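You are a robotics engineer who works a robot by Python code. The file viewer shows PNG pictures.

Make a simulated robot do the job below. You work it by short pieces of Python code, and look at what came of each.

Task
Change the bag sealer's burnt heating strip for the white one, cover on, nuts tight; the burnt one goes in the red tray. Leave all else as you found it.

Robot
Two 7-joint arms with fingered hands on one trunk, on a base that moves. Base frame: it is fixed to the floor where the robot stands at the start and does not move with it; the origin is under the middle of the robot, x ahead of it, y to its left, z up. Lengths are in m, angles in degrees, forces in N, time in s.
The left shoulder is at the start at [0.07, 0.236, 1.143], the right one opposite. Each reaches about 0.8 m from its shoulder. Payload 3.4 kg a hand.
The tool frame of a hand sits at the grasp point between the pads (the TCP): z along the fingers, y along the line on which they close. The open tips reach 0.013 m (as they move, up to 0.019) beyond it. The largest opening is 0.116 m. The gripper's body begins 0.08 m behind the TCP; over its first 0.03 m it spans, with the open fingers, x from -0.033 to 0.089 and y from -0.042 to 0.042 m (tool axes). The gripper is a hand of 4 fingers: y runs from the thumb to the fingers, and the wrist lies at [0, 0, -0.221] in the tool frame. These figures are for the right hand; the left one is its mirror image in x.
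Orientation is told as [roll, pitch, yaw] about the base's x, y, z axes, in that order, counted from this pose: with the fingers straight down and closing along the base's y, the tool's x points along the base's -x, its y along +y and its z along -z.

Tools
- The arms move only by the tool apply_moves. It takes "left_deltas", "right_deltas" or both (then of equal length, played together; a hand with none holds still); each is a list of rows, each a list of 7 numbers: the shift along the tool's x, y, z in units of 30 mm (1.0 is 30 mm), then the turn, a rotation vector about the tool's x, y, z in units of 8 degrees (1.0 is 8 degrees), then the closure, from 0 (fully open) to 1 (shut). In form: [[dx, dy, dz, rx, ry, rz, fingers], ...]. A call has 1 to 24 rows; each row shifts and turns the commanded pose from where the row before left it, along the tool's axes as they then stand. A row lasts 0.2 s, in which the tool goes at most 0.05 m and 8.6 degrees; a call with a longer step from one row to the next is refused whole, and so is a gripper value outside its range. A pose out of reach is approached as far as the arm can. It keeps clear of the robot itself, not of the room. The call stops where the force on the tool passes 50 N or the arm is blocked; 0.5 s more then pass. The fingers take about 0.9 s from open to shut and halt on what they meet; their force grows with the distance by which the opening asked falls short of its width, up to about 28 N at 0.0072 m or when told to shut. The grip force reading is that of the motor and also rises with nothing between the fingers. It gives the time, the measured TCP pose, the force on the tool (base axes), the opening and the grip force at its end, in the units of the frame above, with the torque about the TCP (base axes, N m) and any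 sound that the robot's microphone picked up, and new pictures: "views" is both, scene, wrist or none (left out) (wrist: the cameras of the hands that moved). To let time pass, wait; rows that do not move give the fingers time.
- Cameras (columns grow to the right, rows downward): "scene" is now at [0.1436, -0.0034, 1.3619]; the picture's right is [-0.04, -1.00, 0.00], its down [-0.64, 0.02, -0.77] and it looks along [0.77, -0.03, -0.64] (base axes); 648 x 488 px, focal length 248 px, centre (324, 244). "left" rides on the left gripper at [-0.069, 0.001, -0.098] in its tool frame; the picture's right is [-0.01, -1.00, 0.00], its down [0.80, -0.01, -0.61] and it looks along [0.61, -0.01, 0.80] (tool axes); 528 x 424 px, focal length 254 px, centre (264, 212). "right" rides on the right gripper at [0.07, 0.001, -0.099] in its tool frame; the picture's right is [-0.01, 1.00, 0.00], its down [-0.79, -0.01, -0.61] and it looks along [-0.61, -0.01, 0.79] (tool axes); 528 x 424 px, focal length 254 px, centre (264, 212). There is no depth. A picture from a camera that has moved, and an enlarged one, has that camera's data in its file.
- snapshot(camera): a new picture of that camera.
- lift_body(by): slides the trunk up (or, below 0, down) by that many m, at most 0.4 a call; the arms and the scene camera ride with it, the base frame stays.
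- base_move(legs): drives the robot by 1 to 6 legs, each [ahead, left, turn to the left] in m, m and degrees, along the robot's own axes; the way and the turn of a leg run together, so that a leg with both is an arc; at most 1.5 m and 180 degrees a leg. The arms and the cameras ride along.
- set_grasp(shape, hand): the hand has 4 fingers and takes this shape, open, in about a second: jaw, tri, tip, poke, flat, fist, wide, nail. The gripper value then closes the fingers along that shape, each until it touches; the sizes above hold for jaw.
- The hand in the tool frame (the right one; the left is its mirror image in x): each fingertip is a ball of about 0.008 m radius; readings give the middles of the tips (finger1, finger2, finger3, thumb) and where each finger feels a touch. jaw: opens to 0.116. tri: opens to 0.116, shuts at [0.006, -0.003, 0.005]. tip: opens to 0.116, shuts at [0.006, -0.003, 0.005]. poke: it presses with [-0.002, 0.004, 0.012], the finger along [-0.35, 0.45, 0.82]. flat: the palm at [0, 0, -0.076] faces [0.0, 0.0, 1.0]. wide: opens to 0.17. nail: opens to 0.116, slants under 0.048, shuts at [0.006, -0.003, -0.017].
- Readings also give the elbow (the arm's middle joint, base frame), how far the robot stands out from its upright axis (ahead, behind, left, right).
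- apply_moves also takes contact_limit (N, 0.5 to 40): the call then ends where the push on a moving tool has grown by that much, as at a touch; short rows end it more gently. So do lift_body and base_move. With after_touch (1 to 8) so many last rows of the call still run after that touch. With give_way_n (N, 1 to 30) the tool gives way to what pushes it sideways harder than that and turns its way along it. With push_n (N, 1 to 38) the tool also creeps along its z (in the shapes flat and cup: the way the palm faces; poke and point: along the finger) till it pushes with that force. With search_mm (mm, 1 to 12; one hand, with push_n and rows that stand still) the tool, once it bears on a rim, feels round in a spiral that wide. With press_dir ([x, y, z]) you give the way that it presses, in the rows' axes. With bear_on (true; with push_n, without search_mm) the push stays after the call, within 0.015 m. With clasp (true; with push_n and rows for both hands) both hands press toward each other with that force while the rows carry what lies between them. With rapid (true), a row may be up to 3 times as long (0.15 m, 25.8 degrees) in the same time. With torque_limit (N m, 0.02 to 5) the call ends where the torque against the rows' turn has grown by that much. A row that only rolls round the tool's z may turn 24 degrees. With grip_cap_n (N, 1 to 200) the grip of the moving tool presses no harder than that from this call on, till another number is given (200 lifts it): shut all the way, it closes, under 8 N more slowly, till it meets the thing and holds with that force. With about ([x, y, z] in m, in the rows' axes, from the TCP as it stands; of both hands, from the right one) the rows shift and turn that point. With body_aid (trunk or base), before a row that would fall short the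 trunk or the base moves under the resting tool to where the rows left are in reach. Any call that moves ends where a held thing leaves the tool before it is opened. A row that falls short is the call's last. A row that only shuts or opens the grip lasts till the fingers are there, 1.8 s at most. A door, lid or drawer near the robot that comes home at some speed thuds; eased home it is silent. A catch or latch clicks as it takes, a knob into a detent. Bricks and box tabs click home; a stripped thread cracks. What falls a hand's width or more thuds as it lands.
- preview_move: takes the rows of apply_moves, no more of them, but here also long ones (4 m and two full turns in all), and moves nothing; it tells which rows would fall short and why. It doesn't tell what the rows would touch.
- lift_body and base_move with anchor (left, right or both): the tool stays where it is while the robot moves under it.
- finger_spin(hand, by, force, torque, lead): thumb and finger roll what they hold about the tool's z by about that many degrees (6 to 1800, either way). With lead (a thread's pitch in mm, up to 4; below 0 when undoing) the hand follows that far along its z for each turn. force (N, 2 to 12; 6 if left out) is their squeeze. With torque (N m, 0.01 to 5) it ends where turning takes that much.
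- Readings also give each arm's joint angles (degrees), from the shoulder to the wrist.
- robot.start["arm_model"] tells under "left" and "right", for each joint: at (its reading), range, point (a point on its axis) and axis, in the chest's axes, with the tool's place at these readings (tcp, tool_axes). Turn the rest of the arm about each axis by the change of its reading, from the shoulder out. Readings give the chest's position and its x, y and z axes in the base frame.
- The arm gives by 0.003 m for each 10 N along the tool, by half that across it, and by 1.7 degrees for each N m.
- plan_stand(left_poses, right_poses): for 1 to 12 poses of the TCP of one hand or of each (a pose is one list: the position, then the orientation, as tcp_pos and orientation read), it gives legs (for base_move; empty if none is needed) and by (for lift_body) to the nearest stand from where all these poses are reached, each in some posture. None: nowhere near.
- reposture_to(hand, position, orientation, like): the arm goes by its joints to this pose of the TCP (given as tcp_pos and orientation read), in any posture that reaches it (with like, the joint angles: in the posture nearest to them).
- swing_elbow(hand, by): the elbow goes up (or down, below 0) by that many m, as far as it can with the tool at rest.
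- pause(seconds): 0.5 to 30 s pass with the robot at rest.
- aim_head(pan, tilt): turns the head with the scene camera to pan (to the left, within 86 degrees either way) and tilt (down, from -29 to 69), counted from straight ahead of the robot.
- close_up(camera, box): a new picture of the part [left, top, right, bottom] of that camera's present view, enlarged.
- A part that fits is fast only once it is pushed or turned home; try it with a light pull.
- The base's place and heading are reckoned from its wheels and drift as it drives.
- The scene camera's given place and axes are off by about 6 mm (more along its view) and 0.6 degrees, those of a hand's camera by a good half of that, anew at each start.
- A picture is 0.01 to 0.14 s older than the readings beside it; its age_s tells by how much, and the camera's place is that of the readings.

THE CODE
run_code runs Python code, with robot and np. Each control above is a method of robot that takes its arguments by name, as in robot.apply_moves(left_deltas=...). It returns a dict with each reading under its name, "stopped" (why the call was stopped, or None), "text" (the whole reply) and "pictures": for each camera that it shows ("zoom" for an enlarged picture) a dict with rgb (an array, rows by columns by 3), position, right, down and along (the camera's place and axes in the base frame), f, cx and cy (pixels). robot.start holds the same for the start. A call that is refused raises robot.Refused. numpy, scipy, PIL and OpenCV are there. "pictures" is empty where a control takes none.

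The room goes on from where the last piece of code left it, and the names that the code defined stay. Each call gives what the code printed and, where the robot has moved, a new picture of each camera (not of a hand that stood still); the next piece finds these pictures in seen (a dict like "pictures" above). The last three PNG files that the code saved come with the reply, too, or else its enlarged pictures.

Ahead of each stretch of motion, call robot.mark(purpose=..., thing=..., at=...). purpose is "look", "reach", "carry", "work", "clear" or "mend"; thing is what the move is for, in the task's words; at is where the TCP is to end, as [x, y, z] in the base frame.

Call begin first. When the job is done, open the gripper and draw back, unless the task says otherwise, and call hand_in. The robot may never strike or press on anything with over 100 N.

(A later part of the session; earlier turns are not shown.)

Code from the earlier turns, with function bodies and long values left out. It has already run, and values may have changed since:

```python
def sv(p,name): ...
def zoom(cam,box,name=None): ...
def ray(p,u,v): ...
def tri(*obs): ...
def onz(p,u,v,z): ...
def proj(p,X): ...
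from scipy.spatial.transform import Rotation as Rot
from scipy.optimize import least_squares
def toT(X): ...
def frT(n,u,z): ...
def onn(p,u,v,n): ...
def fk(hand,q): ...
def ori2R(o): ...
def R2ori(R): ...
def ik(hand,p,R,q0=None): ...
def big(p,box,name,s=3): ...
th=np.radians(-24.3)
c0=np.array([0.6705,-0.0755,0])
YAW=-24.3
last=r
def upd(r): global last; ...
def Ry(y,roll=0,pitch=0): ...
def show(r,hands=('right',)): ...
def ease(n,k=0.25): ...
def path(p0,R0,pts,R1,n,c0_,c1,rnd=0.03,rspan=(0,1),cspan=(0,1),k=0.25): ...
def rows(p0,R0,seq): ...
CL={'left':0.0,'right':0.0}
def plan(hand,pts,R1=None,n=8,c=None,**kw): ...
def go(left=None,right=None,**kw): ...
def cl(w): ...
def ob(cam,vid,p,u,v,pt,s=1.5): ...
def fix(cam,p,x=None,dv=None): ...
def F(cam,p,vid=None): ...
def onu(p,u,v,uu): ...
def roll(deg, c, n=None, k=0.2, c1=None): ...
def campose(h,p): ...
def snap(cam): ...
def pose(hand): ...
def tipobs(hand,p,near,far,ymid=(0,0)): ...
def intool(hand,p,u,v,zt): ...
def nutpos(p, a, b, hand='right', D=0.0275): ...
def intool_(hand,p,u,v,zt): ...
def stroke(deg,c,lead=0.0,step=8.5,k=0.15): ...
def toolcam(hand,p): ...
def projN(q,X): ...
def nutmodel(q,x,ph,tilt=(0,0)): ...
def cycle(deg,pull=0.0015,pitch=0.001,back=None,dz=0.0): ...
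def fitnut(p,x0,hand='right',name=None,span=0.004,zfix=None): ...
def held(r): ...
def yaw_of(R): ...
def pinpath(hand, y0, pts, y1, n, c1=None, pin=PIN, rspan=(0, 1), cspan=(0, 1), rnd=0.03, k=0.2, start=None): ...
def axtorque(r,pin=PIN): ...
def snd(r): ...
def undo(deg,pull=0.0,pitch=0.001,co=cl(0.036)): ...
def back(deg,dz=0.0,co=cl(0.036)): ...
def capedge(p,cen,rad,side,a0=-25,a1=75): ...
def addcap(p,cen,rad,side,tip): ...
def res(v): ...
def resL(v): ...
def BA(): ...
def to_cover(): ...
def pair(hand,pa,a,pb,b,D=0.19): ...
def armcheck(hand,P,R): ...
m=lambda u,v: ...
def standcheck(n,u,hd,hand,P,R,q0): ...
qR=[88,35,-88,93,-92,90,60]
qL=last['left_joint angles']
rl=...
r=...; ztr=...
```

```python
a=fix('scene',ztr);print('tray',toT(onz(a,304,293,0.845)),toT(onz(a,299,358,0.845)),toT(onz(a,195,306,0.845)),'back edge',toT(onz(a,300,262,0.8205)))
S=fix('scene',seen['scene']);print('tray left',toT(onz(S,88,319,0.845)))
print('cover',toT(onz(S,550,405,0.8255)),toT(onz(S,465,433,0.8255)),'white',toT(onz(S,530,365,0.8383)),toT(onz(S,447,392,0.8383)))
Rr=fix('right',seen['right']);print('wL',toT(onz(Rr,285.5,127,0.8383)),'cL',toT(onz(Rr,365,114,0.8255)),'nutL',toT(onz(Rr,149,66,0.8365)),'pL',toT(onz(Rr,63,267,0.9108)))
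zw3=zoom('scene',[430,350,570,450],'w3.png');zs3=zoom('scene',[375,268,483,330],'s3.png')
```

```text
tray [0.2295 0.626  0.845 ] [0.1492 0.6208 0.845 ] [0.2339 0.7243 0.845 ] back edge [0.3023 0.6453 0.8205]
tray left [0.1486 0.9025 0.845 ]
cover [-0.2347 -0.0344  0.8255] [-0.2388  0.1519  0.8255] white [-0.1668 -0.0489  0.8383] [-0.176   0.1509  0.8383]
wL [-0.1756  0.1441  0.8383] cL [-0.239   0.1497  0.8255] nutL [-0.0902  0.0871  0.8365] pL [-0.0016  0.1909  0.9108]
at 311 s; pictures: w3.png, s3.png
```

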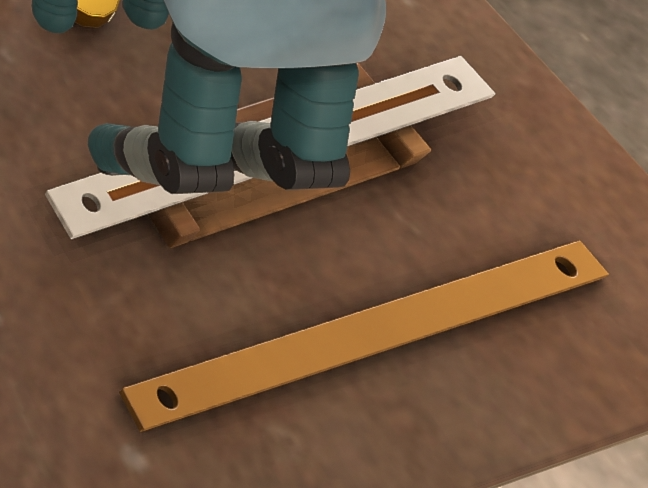

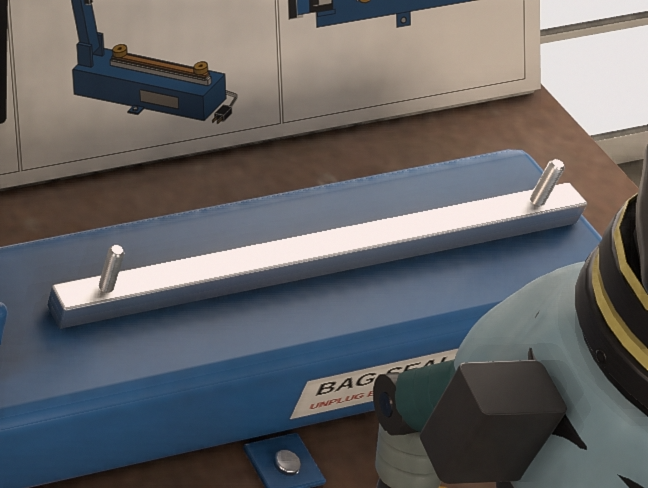

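```python
a=fix('scene',zs3);b=fix('scene',zw3)
new=np.array([onz(a,556,164,0.9108),onz(a,117,249,0.9108),onz(b,452,82,0.8383),onz(b,92,202,0.8383),onz(b,566,266,0.8255),onz(b,167,397,0.8255)])
old=np.array([[-0.0027,-0.002],[-0.003,0.188],[-0.1717,-0.0485],[-0.179,0.1411],[-0.2404,-0.0425],[-0.2421,0.1475]])
print(np.array([toT(x)[:2] for x in new])-old)
def ff(v):
    n_=np.array([np.cos(v[2]),np.sin(v[2])]);u_=np.array([-n_[1],n_[0]]);return (v[:2]+old[:,:1]*n_+old[:,1:]*u_-new[:,:2]).ravel()
s=least_squares(ff,[c0[0],c0[1],th]);print(s.x[:2]-c0[:2],np.degrees(s.x[2]),(s.fun*1000).round(1))
c0=np.array([s.x[0],s.x[1],0]);th=s.x[2];YAW=float(np.degrees(th));N=np.array([np.cos(th),np.sin(th),0]);U=np.array([-np.sin(th),np.cos(th),0])
rl,seq=pinpath('left',80,[frT(0.10,0.73,0.935),frT(0.187,0.785,0.915),frT(0.187,0.785,0.878)],90,14,pin=np.zeros(3),rnd=0.05,k=0.3,rspan=(0,0.8))
rr,seq=pinpath('right',80,[frT(-0.1744,0.035,0.905),frT(-0.1744,0.021,0.868)],92.2,14,pin=np.zeros(3),rnd=0.03,k=0.35,rspan=(0,0.8))
pv=robot.preview_move(left_deltas=rl,right_deltas=rr)['text'];print(pv)
if 'every row' in pv:
    robot.mark(purpose="carry",thing="burnt heating strip",at=frT(0.187,0.785,0.84).round(3).tolist())
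    r=go(left=rl,right=rr);show(r,('left','right'))
    ztr=zoom('scene',[70,230,240,350],'tray.png')
    c1=zoom('right',[226,0,314,71],'c1.png');c2=zoom('right',[226,265,314,336],'c2.png')
```

```text
[[0.0047 0.0068]
 [0.0032 0.0049]
 [0.0059 0.0045]
 [0.0036 0.0032]
 [0.0051 0.0034]
 [0.0029 0.0025]]
[0.00692213 0.00327608] -23.644162664482945 [-0.2 -1.1 -0.   1.  -0.6 -0.4  0.   0.6  0.2 -0.4  0.6  0.3]
every row is in reach
left fingertips at the last pose, as now bent (base frame): [[1.157, 0.595, 0.875], [1.142, 0.56, 0.876], [1.168, 0.549, 0.876], [1.183, 0.583, 0.876]]
right fingertips at the last pose, as now bent (base frame): [[0.494, 0.007, 0.862], [0.508, 0.042, 0.862], [0.556, 0.023, 0.862], [0.542, -0.012, 0.862]]
t 314.5 stopped None
left T [0.1864 0.7822 0.8777] ori [-0.2, 0.0, 66.5] F [0.1, 0.0, -0.3] M [0.04, -0.01, -0.01] open 0.0137 grip 9.5
   tips [[-0.0191, 0.0147, 0.0045], [0.019, 0.0141, 0.0039], [0.0191, -0.0142, 0.0042], [-0.0185, -0.014, 0.0045]] q [90.4, 53.9, -100.0, 58.8, -84.8, 81.5, 15.4]
right T [-0.1744  0.0184  0.8671] ori [0.0, -0.3, 68.6] F [0.1, 0.4, -0.6] M [0.01, 0.0, 0.01] open 0.0346 grip 0.0
   tips [[0.0192, 0.0262, 0.0055], [-0.0192, 0.0249, 0.0059], [-0.0185, -0.0253, 0.0052], [0.0192, -0.0262, 0.0052]] q [78.5, 94.4, -89.9, 126.5, -96.0, 80.3, 19.7]
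   left_touch [[-0.0191, 0.0085, 0.0039], [0.0186, 0.009, 0.0041], [0.0197, -0.0092, 0.0036], [-0.0191, -0.0086, 0.0044]]
at 314 s; pictures: scene, right, left, tray.png, c1.png, c2.png
```

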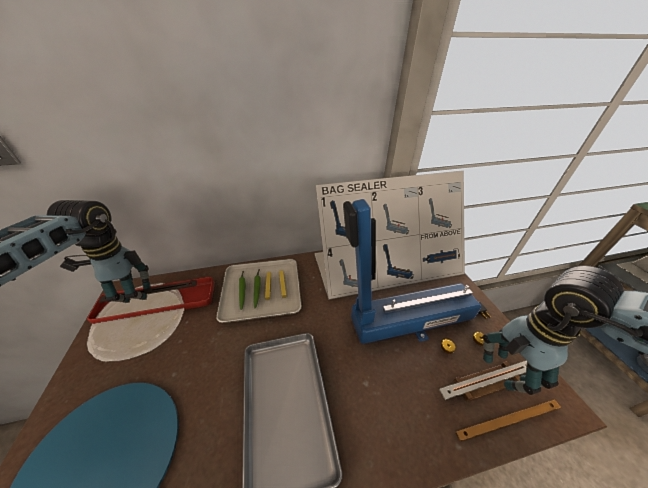

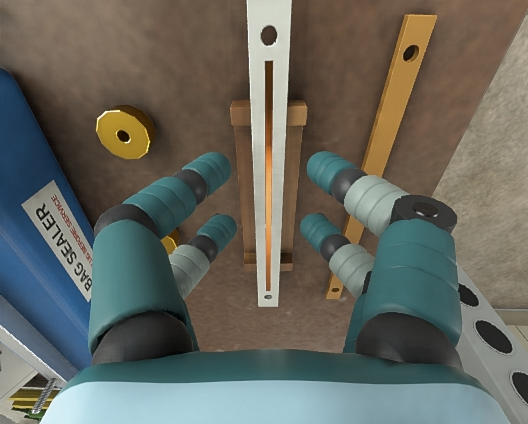

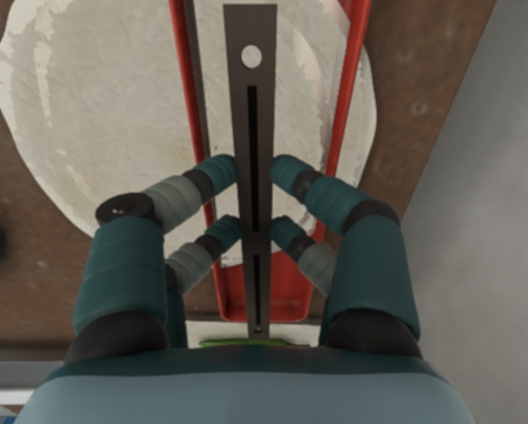

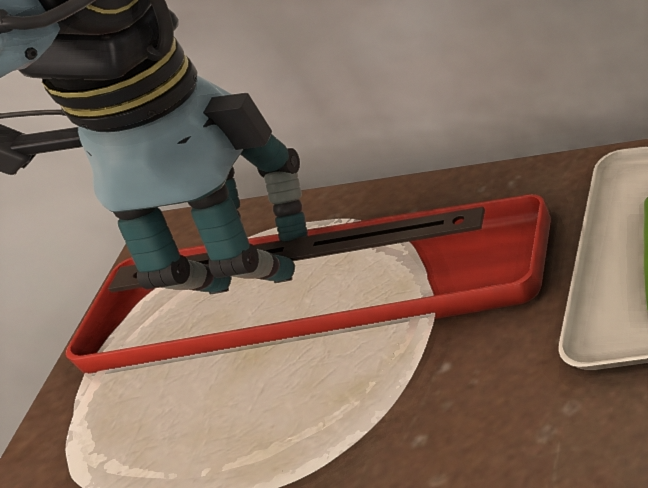

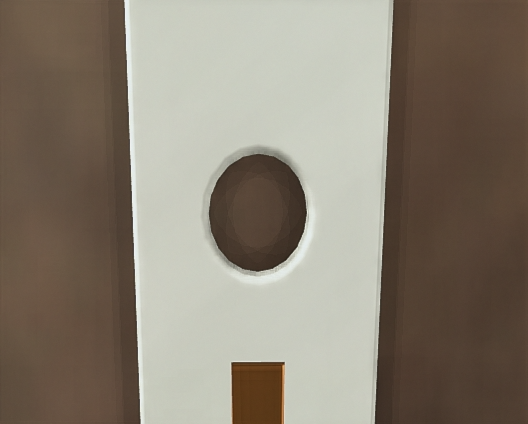

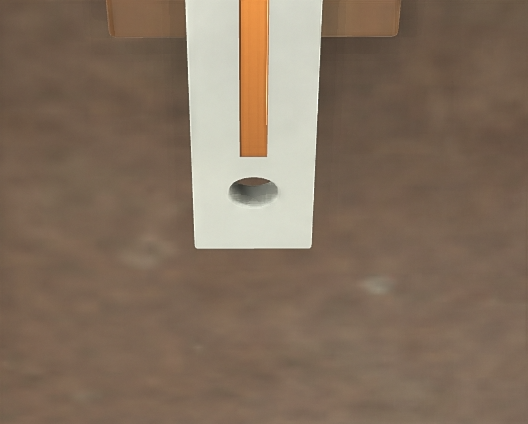

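```python
Ll=seen['left'];P,R=campose('left',Ll)
E=[intool('left',Ll,u,v,0.033) for u,v in((176,10),(362,10),(221,300),(310,300),(265,322))];print(E)
a=fix('scene',ztr);C=[toT(onz(a,u,v,0.845)) for u,v in((66,355),(117,262),(545,195),(538,281))];print(C)
ny=(E[0][1]+E[1][1]+E[2][1]+E[3][1])/4;print(ny)
d=np.array([0,float(np.clip(ny,-0.01,0.01)),0.024])
rl=[[*map(float,d*s/0.03),0,0,0,1.0] for s in(0.3,0.4,0.3)]+[[0,0,0.0025/0.03,0,0,0,1.0]]*9
r=go(left=rl,contact_limit=2.5);show(r,('left',))
ztr=zoom('scene',[70,230,240,350],'tray.png')
```

```text
[array([-0.078 ,  0.0337,  0.033 ]), array([-0.0784, -0.0445,  0.033 ]), array([0.1315, 0.0353, 0.033 ]), array([ 0.1313, -0.0468,  0.033 ]), array([ 0.1698, -0.0055,  0.033 ])]
[array([0.1562, 0.8978, 0.845 ]), array([0.2326, 0.8999, 0.845 ]), array([0.2321, 0.6183, 0.845 ]), array([0.1502, 0.6141, 0.845 ])]
-0.005575
t 317.9 stopped stopped in row 12 (left hand): the force on the tool changed by as much as was asked; the commanded pose now lies on the row's line, as far along as the tool got
left T [0.1914 0.7838 0.8398] ori [-0.2, 0.0, 66.5] F [-0.2, -0.2, -0.5] M [-0.01, -0.05, -0.02] open 0.0141 grip 10.2
   tips [[-0.0191, 0.0147, 0.0045], [0.019, 0.0141, 0.0039], [0.0191, -0.0142, 0.0042], [-0.0185, -0.014, 0.0045]] q [85.4, 50.7, -100.0, 53.4, -84.3, 77.1, 13.1]
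   left_touch [[-0.0193, 0.009, 0.0045], [0.0191, 0.0097, 0.0051], [0.0188, -0.0085, 0.0044], [-0.0193, -0.0091, 0.0038]]
at 318 s; pictures: scene, left, tray.png
```

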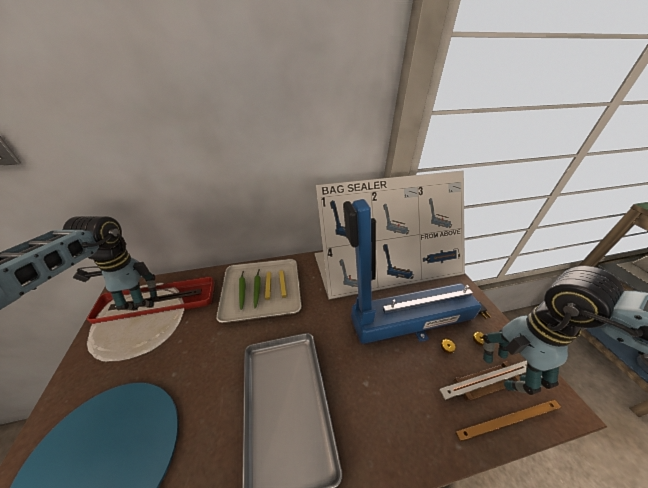

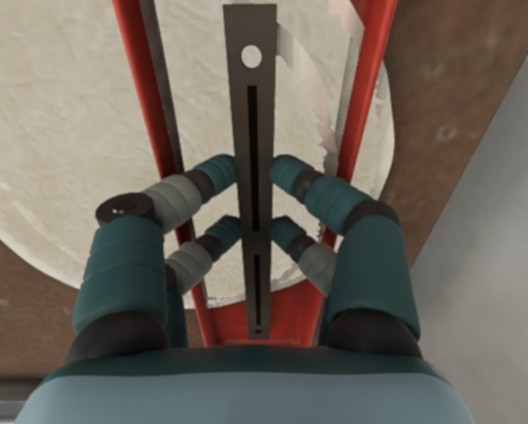

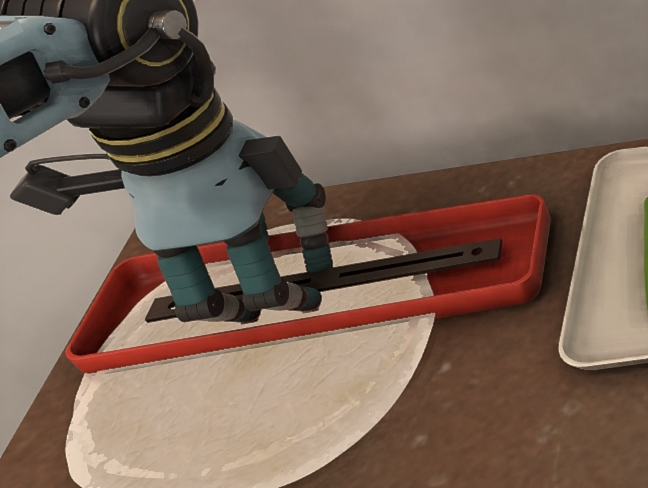

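```python
robot.mark(purpose="clear",thing="burnt heating strip",at=frT(-0.06,0.72,0.98).round(3).tolist())
r=go(left=[[0,0,0,0,0,0,cl(0.022)]]);show(r,('left',))
hR,hL=pair('right',c1,(258,214),c2,(253,191));print(hR,hL)
ed=[[intool('right',p,u,v,hR[2])[1] for u in us] for p,v,us in((c1,214,(133,384)),(c2,191,(192,314)))];print(ed)
y0=np.mean(ed[0]);y1=np.mean(ed[1]);ang=np.degrees((y0-y1)/0.19);yc=y0-(y0-y1)*hR[0]/0.19
print('yc',yc,'ang',ang, 'bar',intool('right',seen['right'],240,112,hR[2]+0.004),intool('right',seen['right'],240,124,hR[2]+0.004))
d=np.array([hR[0]-0.0695,yc,hR[2]-0.0015])
rl,seq=pinpath('left',90,[frT(0.191,0.784,0.91),frT(0.12,0.77,0.96),frT(-0.06,0.72,0.98)],90,12,pin=np.zeros(3),rnd=0.04,k=0.3)
rr=[[*map(float,d*s/0.03),0,0,float(ang*s/8),cl(0.036)+(cl(0.03)-cl(0.036))*(i+1)/12] for i,s in enumerate(np.diff(np.r_[0,ease(12,0.4)]))]
r=go(left=rl,right=rr)
if r['stopped']: print(r['stopped'])
show(r,('left','right'))
ztr=zoom('scene',[70,230,240,350],'tray.png')
c1=zoom('right',[226,0,314,71],'c1.png');c2=zoom('right',[226,285,314,356],'c2.png')
```

```text
t 319.0 stopped None
left T [0.1914 0.7837 0.8399] ori [-0.2, 0.0, 66.5] F [0.3, -0.1, -0.3] M [0.01, 0.01, 0.02] open 0.0213 grip 0.1
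   tips [[-0.0193, 0.0187, 0.0057], [0.0187, 0.0192, 0.0051], [0.0181, -0.0178, 0.0039], [-0.0194, -0.0185, 0.0055]] q [85.4, 50.8, -100.0, 53.4, -84.2, 77.1, 13.1]
   left_mean force [0.07, -0.05, 0.09]
   right_mean force [-0.05, 0.03, 0.32]
[ 0.0689 -0.0001  0.0292] [-0.1211 -0.0003  0.0292]
[[np.float64(-0.0091), np.float64(0.009)], [np.float64(-0.0094), np.float64(0.0087)]]
yc -0.00015878947368421108 ang 0.09046702028381416 bar [ 0.0361 -0.0151  0.0332] [ 0.0299 -0.0155  0.0332]
t 322.0 stopped None
left T [-0.0596  0.7217  0.9861] ori [0.3, 0.1, 66.4] F [-0.3, -0.4, 0.4] M [0.0, -0.04, 0.01] open 0.0216 grip 0.1
   tips [[-0.0193, 0.0187, 0.0057], [0.0187, 0.0192, 0.0051], [0.0189, -0.019, 0.0053], [-0.0189, -0.019, 0.0057]] q [102.3, 93.2, -88.6, 132.8, -81.0, 100.4, 51.4]
right T [-0.1763  0.0197  0.8414] ori [0.0, -0.3, 68.6] F [0.1, 0.5, 0.8] M [-0.01, 0.03, 0.01] open 0.0299 grip 0.1
   tips [[0.019, 0.0229, 0.0048], [-0.0198, 0.0241, 0.005], [-0.0188, -0.0228, 0.0048], [0.0195, -0.023, 0.0057]] q [75.4, 93.0, -92.1, 125.2, -99.0, 75.9, 20.3]
at 322 s; pictures: scene, right, left, tray.png, c1.png, c2.png
```

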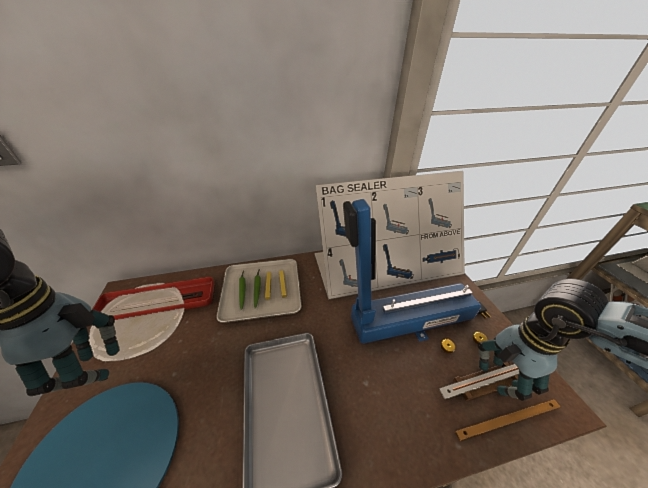

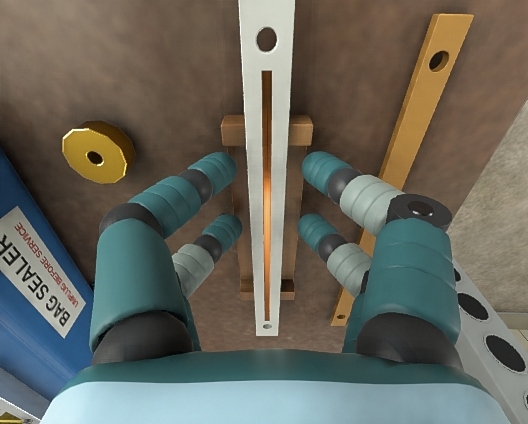

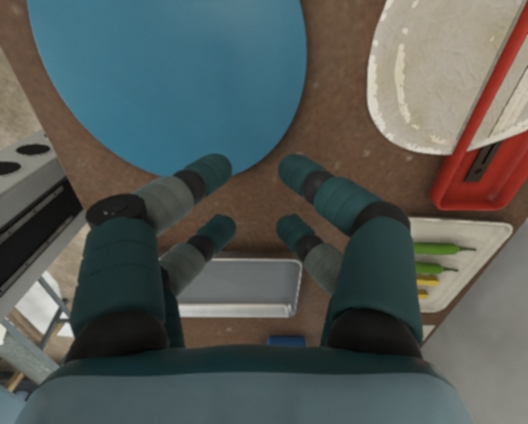

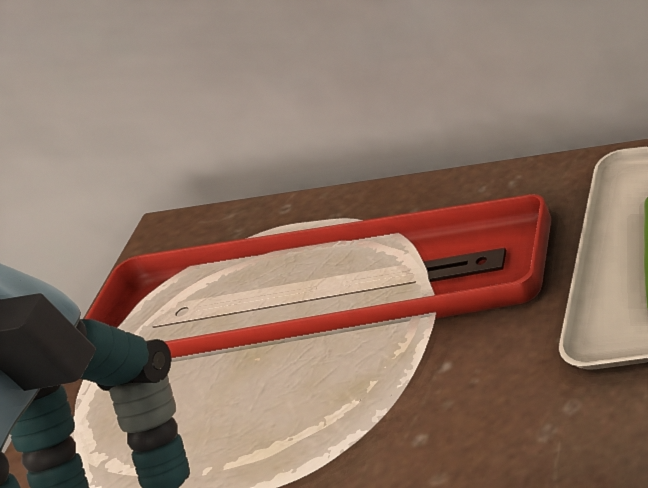

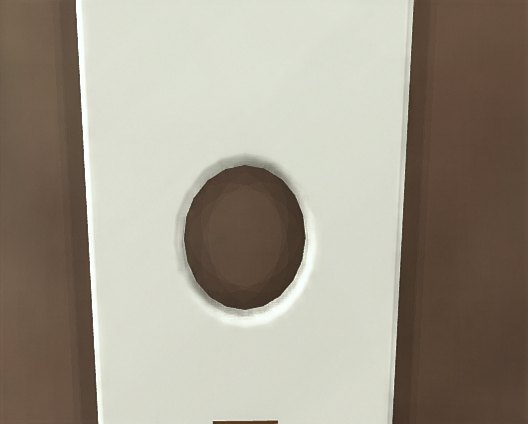

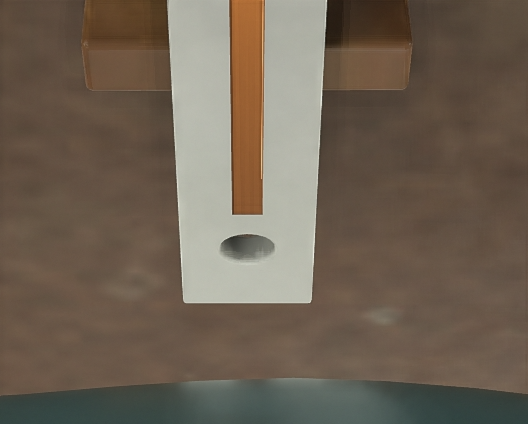

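```python
hR,hL=pair('right',c1,(245,240),c2,(247,248));print(hR,hL)
robot.mark(purpose="reach",thing="white heating strip",at=frT(-0.1744,0.021,0.840).round(3).tolist())
d=np.array([0,(hR[1]*0.65+hL[1]*0.35),hR[2]-0.0018]);print(d)
r=go(right=[[*map(float,d/0.03),0,0,0,CL['right']]]+[[0]*6+[1.0]]*3,grip_cap_n=10);show(r)
c1=zoom('right',[226,0,314,71],'c1.png');c2=zoom('right',[226,285,314,356],'c2.png')
```

```text
[ 0.0689 -0.0011  0.0021] [-0.1211 -0.0014  0.0021]
[ 0.       -0.001205  0.0003  ]
t 323.6 stopped None
right T [-0.1746  0.0201  0.8399] ori [0.0, -0.3, 68.6] F [0.5, -0.4, 0.0] M [0.01, -0.02, -0.01] open 0.0146 grip 9.7
   tips [[0.0188, 0.0152, 0.0043], [-0.0186, 0.0148, 0.0049], [-0.0194, -0.0141, 0.0051], [0.0194, -0.0136, 0.0042]] q [75.4, 92.6, -92.1, 124.8, -99.0, 75.9, 20.4]
   left_mean force [0.19, -0.08, 0.02]
   right_mean force [0.16, 0.15, 0.49]
   right_touch [[0.0188, 0.0088, 0.0041], [-0.0189, 0.0079, 0.0046], [-0.0192, -0.009, 0.0046], [0.0196, -0.0085, 0.0039]]
at 324 s; pictures: scene, right, c1.png, c2.png
```

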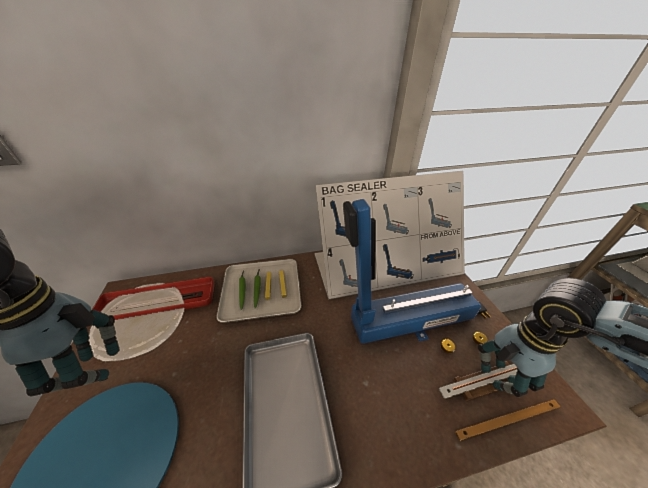

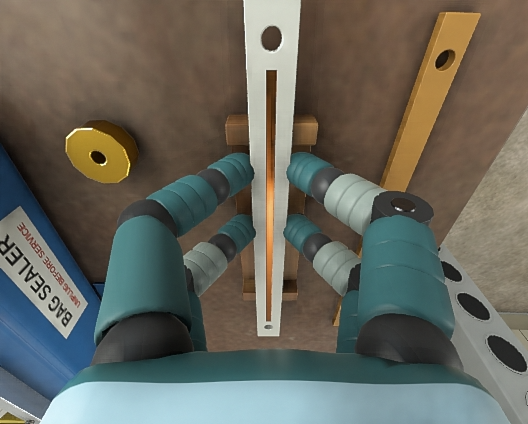

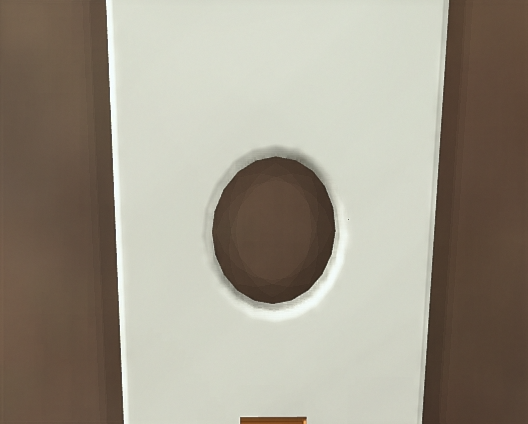

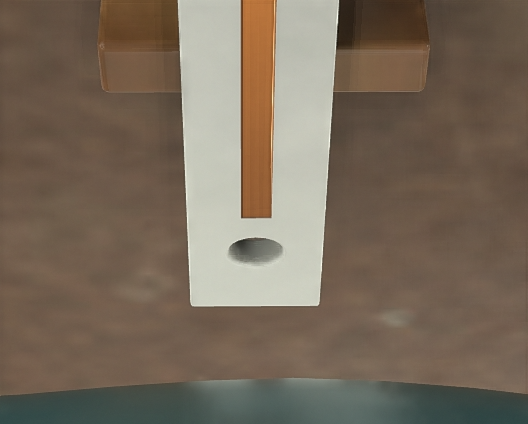

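```python
hR,hL=pair('right',c1,(274,233),c2,(256,251));print(hR,hL)
robot.mark(purpose="carry",thing="white heating strip",at=frT(-0.003,0.067,0.893).round(3).tolist())
rr,seq=pinpath('right',92,[frT(-0.1744,0.021,0.90),frT(-0.10,0.05,0.928),frT(-0.02,0.067,0.924)],89.7,13,pin=np.zeros(3),rnd=0.035,k=0.35,rspan=(0.15,0.9))
r=go(right=rr);show(r)
c1=zoom('right',[200,0,310,88],'c1.png');c2=zoom('right',[216,285,304,356],'c2.png')
```

```text
[0.0693 0.0005 0.0015] [-0.1207 -0.0002  0.0015]
t 326.7 stopped None
right T [-0.0185  0.0645  0.9231] ori [0.2, -0.2, 66.2] F [0.0, -0.3, 0.5] M [0.02, 0.0, 0.01] open 0.0146 grip 9.9
   tips [[0.0188, 0.0152, 0.0043], [-0.0186, 0.0148, 0.0049], [-0.0194, -0.0141, 0.0051], [0.0194, -0.0136, 0.0042]] q [85.0, 60.2, -83.6, 97.4, -92.1, 92.3, 26.4]
   right_touch [[0.0187, 0.0092, 0.0049], [-0.0189, 0.0093, 0.0051], [-0.019, -0.009, 0.0048], [0.0185, -0.0094, 0.0046]]
at 327 s; pictures: scene, right, c1.png, c2.png
```

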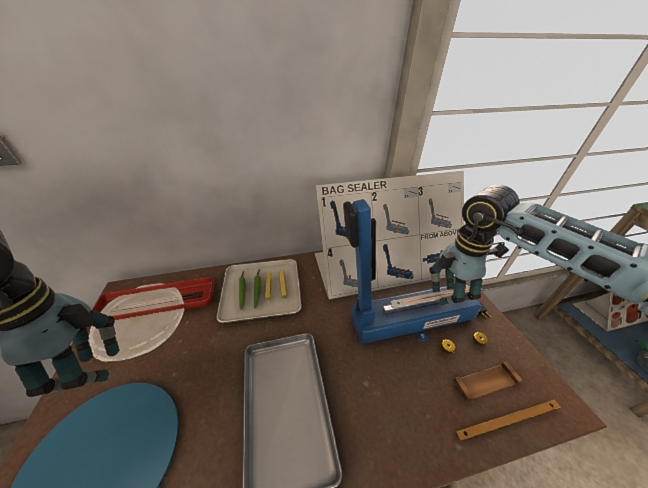

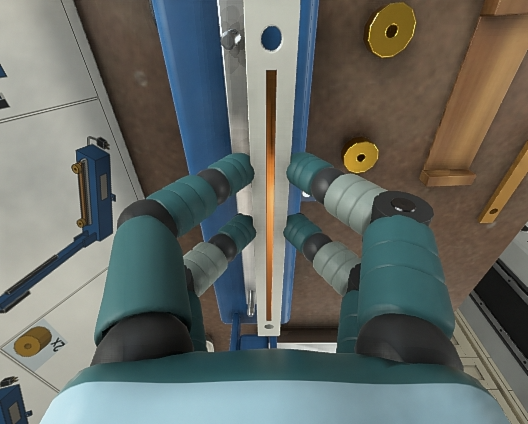

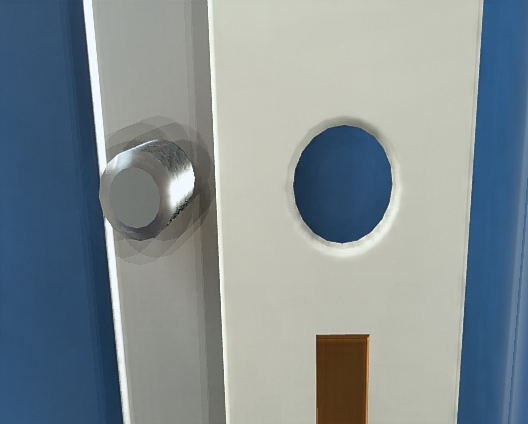

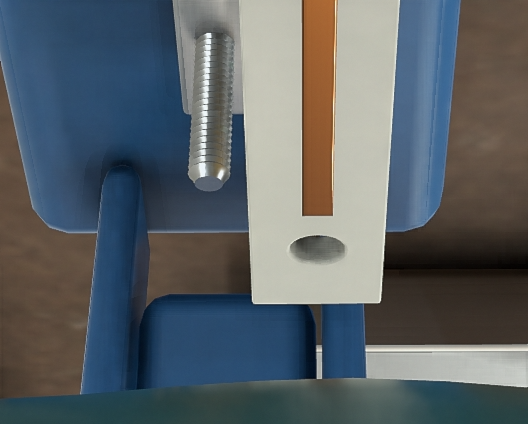

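```python
def align(hR,hL,pR,pL):
    ang=np.arctan2(pR[1]-pL[1],pR[0]-pL[0])-np.arctan2(hR[1]-hL[1],hR[0]-hL[0])
    c,s=np.cos(ang),np.sin(ang);M=np.array([[c,-s],[s,c]]);t=pR[:2]-M@hR[:2]
    return t,np.degrees(ang)
hR,hL=pair('right',c1,(343,186),c2,(317,250));pR,pL=pair('right',c1,(135,197),c2,(209,183));print(hR,hL,pR,pL)
t,ang=align(hR,hL,pR,pL);gap=pR[2]-hR[2]-0.004;print(t,ang,gap)
P,R=campose('right',c1);print(toT(P+R@pR),toT(P+R@pL))
d=np.array([t[0],t[1],gap-0.003])
rr=[[*map(float,d*s/0.03),0,0,float(ang*s/8),1.0] for s in np.diff(np.r_[0,ease(4,0.4)])]
r=go(right=rr);show(r)
c1=zoom('right',[226,0,314,71],'c1.png');c2=zoom('right',[226,285,314,356],'c2.png');s3=zoom('scene',[372,285,426,325],'s3.png')
```

```text
[0.0694 0.0005 0.0016] [-0.1206 -0.      0.0016] [ 0.0682 -0.0157  0.0119] [-0.1218 -0.0149  0.0119]
[-0.0012018  -0.01572515] -0.39202198088045404 0.0063
[-0.0026 -0.0021  0.9106] [-0.0029  0.1879  0.9111]
t 327.7 stopped None
right T [-0.0036  0.0645  0.9199] ori [0.2, -0.2, 66.2] F [-0.1, 0.3, -0.9] M [0.01, -0.01, 0.0] open 0.0143 grip 10.1
   tips [[0.0188, 0.0152, 0.0043], [-0.0186, 0.0148, 0.0049], [-0.0194, -0.0141, 0.0051], [0.0194, -0.0136, 0.0042]] q [84.8, 57.4, -83.7, 93.3, -92.5, 92.1, 25.2]
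   right_touch [[0.0187, 0.0095, 0.0049], [-0.0189, 0.0095, 0.0056], [-0.0186, -0.0086, 0.0055], [0.0187, -0.0093, 0.0043]]
at 328 s; pictures: scene, right, c1.png, c2.png, s3.png
```

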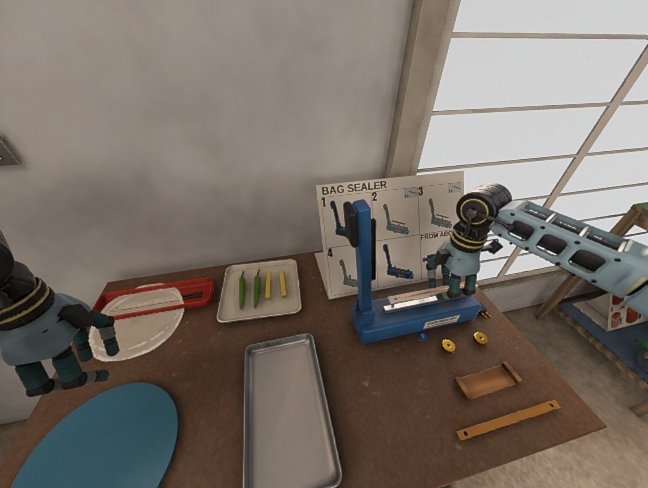

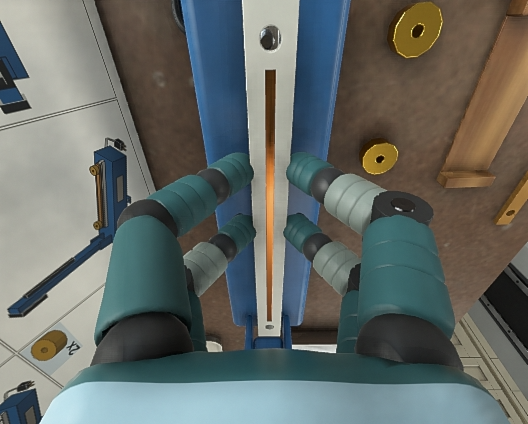

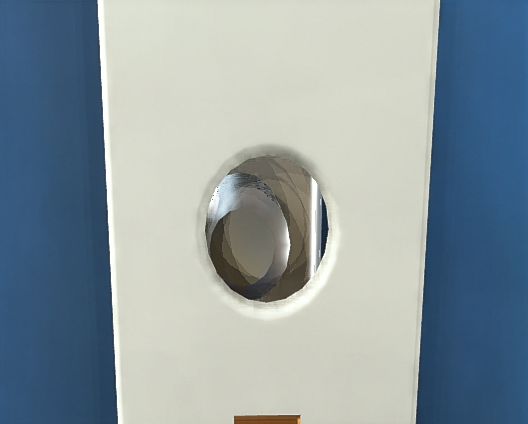

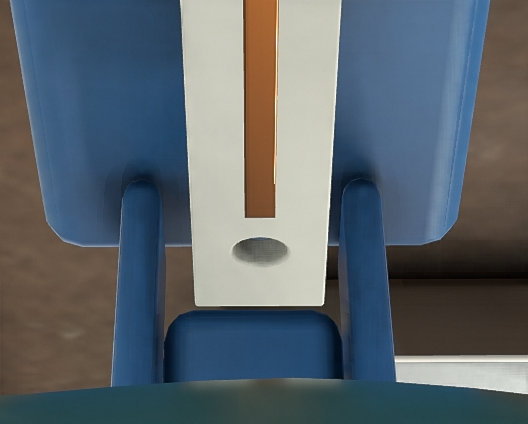

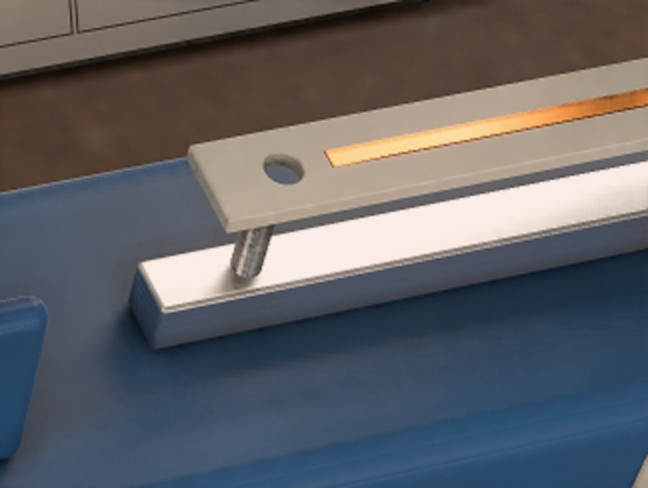

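```python
hR,hL=pair('right',c1,(267,231),c2,(260,251));zp_=hR[2]+0.0072
pR=intool('right',c1,245,252,zp_);ck=(intool('right',c2,141,180,zp_+0.039)+intool('right',c2,360,180,zp_+0.039))/2
print(hR,hL,pR,ck)
pL=np.array([pR[0]-0.19,ck[1]+0.0002,zp_]);t,ang=align(hR,hL,pR,pL);print(t,ang)
rr=[[t[0]/0.03,t[1]/0.03,0,0,0,ang/8,1.0]]+[[0,0,0.0015/0.03,0,0,0,1.0]]*6
rr=[[float(x) for x in w] for w in rr]
r=go(right=rr,contact_limit=3);show(r)
c1=zoom('right',[226,0,314,71],'c1.png');c2=zoom('right',[226,285,314,356],'c2.png');s3=zoom('scene',[372,285,426,325],'s3.png')
```

```text
[0.0694 0.0001 0.0014] [-0.1206  0.0004  0.0014] [ 0.0679 -0.0011  0.0086] [-0.18165 -0.0006   0.0476 ]
[-0.00150006 -0.0010539 ] -0.12062181383088573
t 329.5 stopped None
right T [-0.0019  0.0662  0.9123] ori [0.2, 0.1, 66.6] F [-0.9, -0.5, 1.4] M [-0.11, 0.05, 0.01] open 0.0143 grip 9.6
   tips [[0.0188, 0.0152, 0.0043], [-0.0186, 0.0148, 0.0049], [-0.0194, -0.0141, 0.0051], [0.0194, -0.0136, 0.0042]] q [84.0, 56.7, -84.0, 92.8, -93.2, 91.2, 24.9]
   right_touch [[0.0194, 0.0088, 0.0039], [-0.0189, 0.0082, 0.005], [-0.0198, -0.0087, 0.0051], [0.0192, -0.009, 0.0034]]
at 329 s; pictures: scene, right, c1.png, c2.png, s3.png
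```

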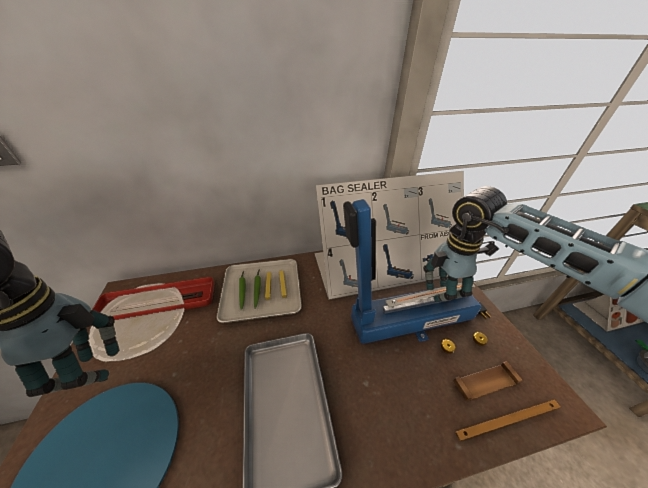

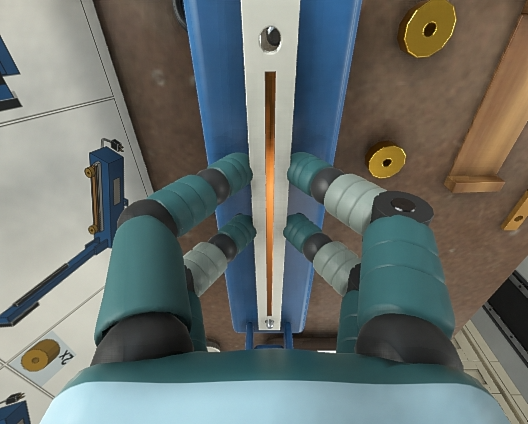

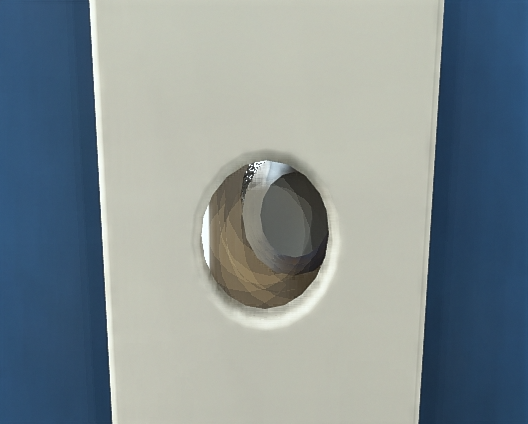

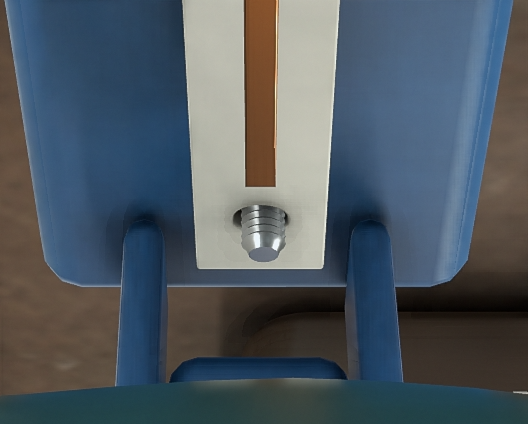

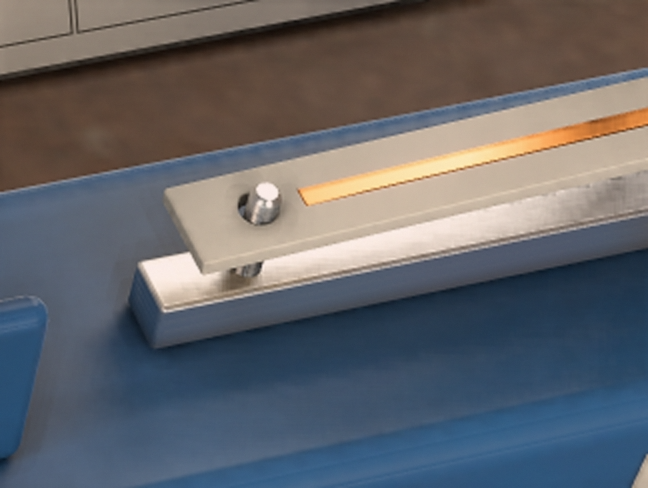

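```python
r=go(right=[[0.0005/0.03,0.0006/0.03,-0.0003/0.03,0,0,0.1/8,1.0],[0.0004/0.03,0.0005/0.03,0,0,0,0.1/8,1.0]]+[[0]*6+[1.0]]*2);show(r)
c1=zoom('right',[226,0,314,71],'c1.png');c2=zoom('right',[226,285,314,356],'c2.png')
```

```text
t 330.3 stopped None
right T [-0.0042  0.0654  0.9106] ori [0.1, -0.1, 66.7] F [0.5, 0.3, -0.4] M [0.0, 0.0, -0.03] open 0.0143 grip 10.3
   tips [[0.0188, 0.0152, 0.0043], [-0.0192, 0.0142, 0.0053], [-0.0194, -0.0141, 0.0051], [0.0194, -0.0136, 0.0042]] q [83.8, 57.3, -84.0, 93.3, -93.1, 91.0, 24.9]
   left_mean force [0.57, 0.09, -0.34]
   right_mean force [-0.07, -0.1, 0.03]
   right_touch [[0.0192, 0.0087, 0.0038], [-0.0195, 0.009, 0.0049], [-0.0188, -0.0096, 0.0058], [0.0188, -0.0094, 0.004]]
at 330 s; pictures: scene, c1.png, c2.png
```

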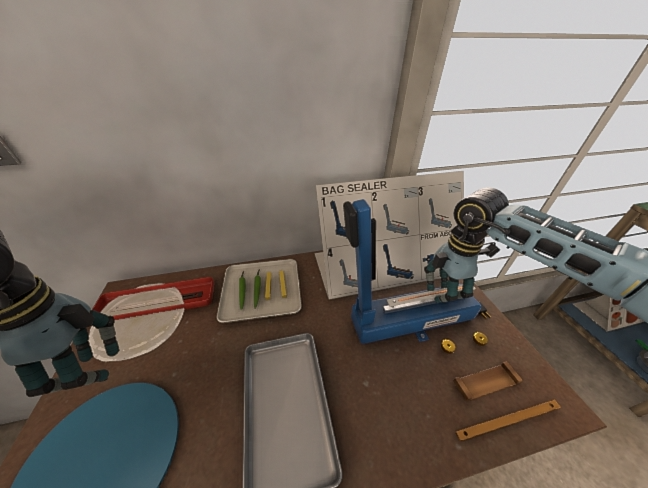

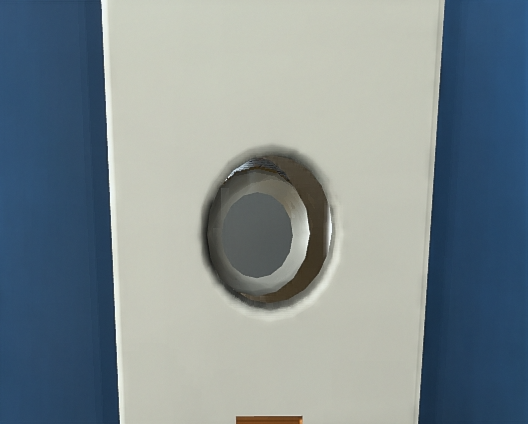

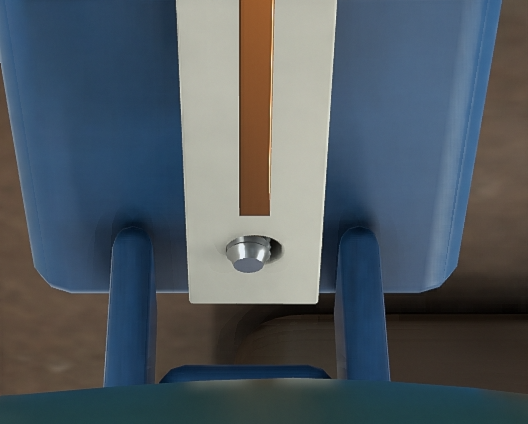

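```python
r=go(right=[[0,-0.0004/0.03,0.002/0.03,0,0,0,1.0]]+[[0,0,0.003/0.03,0,0,0,1.0]]*4+[[0,0,0.001/0.03,0,0,0,1.0]]*4,contact_limit=3);show(r)
c1=zoom('right',[226,0,314,71],'c1.png');c2=zoom('right',[226,285,314,356],'c2.png');s3=zoom('scene',[375,268,483,330],'s3.png')
```

```text
t 332.4 stopped None
right T [-0.0041  0.0656  0.8935] ori [0.1, -0.1, 66.7] F [0.3, -0.3, -0.1] M [0.0, 0.01, -0.03] open 0.0142 grip 10.2
   tips [[0.0188, 0.0152, 0.0043], [-0.0192, 0.0142, 0.0053], [-0.0184, -0.014, 0.0035], [0.0194, -0.0136, 0.0042]] q [82.1, 57.0, -84.6, 92.9, -94.2, 89.0, 24.8]
   right_touch [[0.0192, 0.0094, 0.004], [-0.019, 0.0092, 0.0058], [-0.0191, -0.0091, 0.0042], [0.0198, -0.0085, 0.0041]]
at 332 s; pictures: scene, right, c1.png, c2.png, s3.png
```

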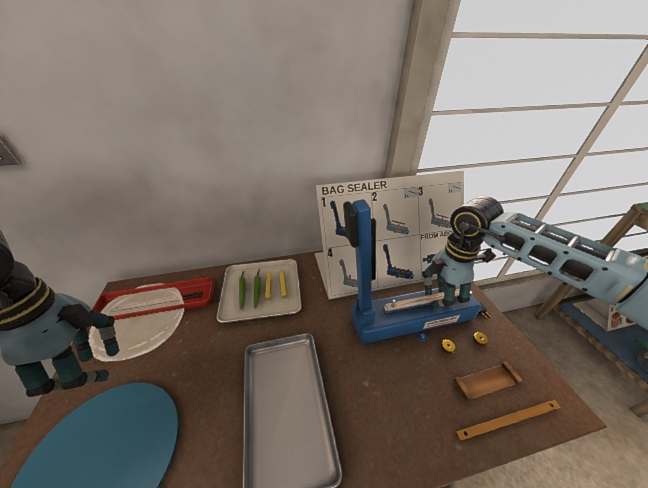

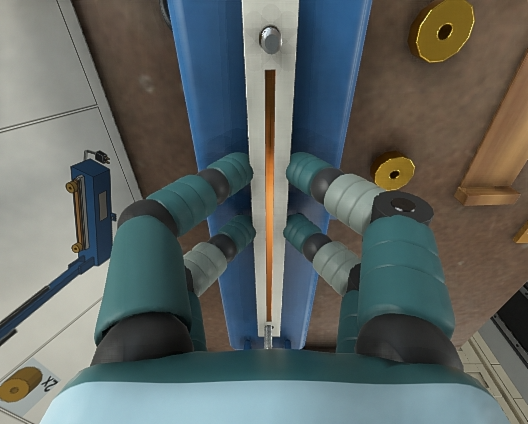

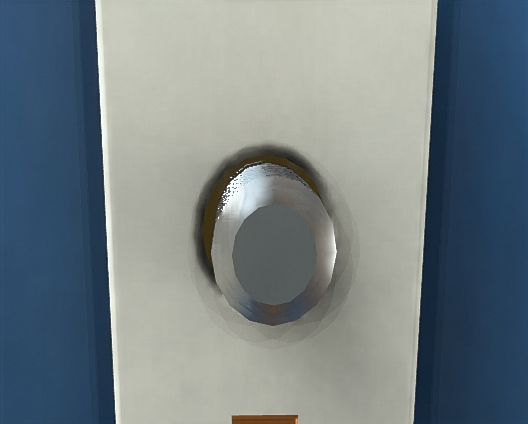

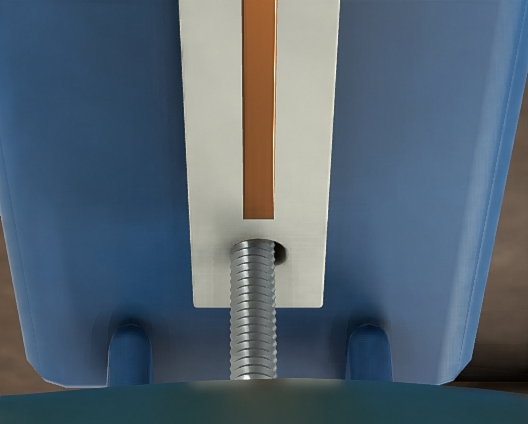

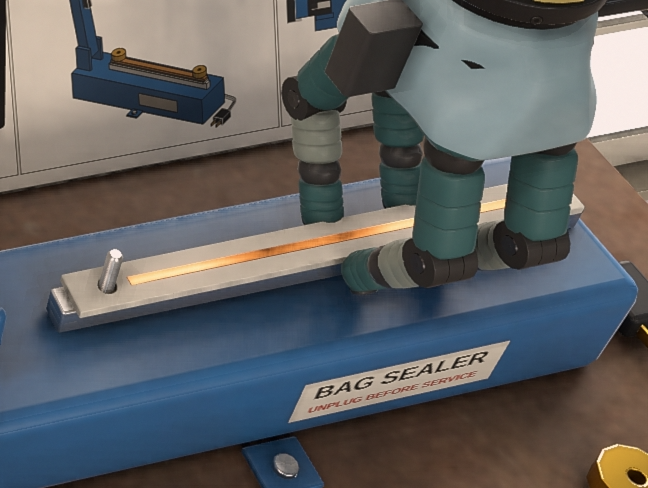

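```python
robot.mark(purpose="clear",thing="white heating strip",at=frT(-0.06,0.055,0.935).round(3).tolist())
r=go(right=[[0]*6+[cl(0.03)]])
def up():
    rr,seq=pinpath('right',90,[frT(-0.004,0.066,0.93),frT(-0.09,0.052,0.935)],90,6,pin=np.zeros(3),rnd=0.02,k=0.35,c1=cl(0.06),cspan=(0.3,1));return go(right=rr)
r=up()
if r['stopped'] and 'left the tool' in r['stopped']: r=up()
robot.mark(purpose="reach",thing="cover",at=frT(-0.241,0.03,0.815).round(3).tolist())
r=upd(robot.set_grasp(shape='nail',hand='right'));CL['right']=0.0;show(r)
rr,seq=pinpath('right',90,[frT(-0.22,0.03,0.895),frT(-0.2408,0.027,0.85)],90.5,10,pin=np.zeros(3),rnd=0.04,k=0.35,c1=cl(0.026),cspan=(0,0.7))
pv=robot.preview_move(right_deltas=rr)['text'];print(pv)
r=go(right=rr);show(r)
c1=zoom('right',[226,0,314,71],'c1.png');c2=zoom('right',[226,265,314,336],'c2.png');s3=zoom('scene',[480,350,600,440],'s3.png')
```

```text
t 336.1 stopped None
right T [-0.0888  0.0514  0.9359] ori [0.2, 0.3, 66.4] F [0.6, -0.5, -0.9] M [0.02, -0.01, -0.01] open 0.1158 grip 0.0
   tips [[0.019, 0.065, 0.0054], [-0.0198, 0.0653, 0.0053], [-0.0188, -0.0647, 0.0054], [0.019, -0.0657, 0.0047]] q [83.8, 74.8, -80.9, 113.9, -90.5, 93.7, 28.4]
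every row is in reach
right fingertips at the last pose, as now bent (base frame): [[0.399, 0.056, 0.844], [0.414, 0.091, 0.844], [0.534, 0.04, 0.844], [0.52, 0.004, 0.844]]
t 338.7 stopped None
right T [-0.2413  0.0243  0.8497] ori [-0.2, 0.0, 66.9] F [0.6, -0.1, 0.7] M [-0.01, 0.0, 0.02] open 0.0261 grip 0.1
   tips [[0.0188, 0.0212, -0.0168], [-0.0192, 0.0221, -0.0175], [-0.0188, -0.0202, -0.0164], [0.0189, -0.0212, -0.017]] q [74.4, 108.1, -93.0, 137.8, -100.2, 74.1, 19.8]
at 339 s; pictures: scene, right, c1.png, c2.png, s3.png
```

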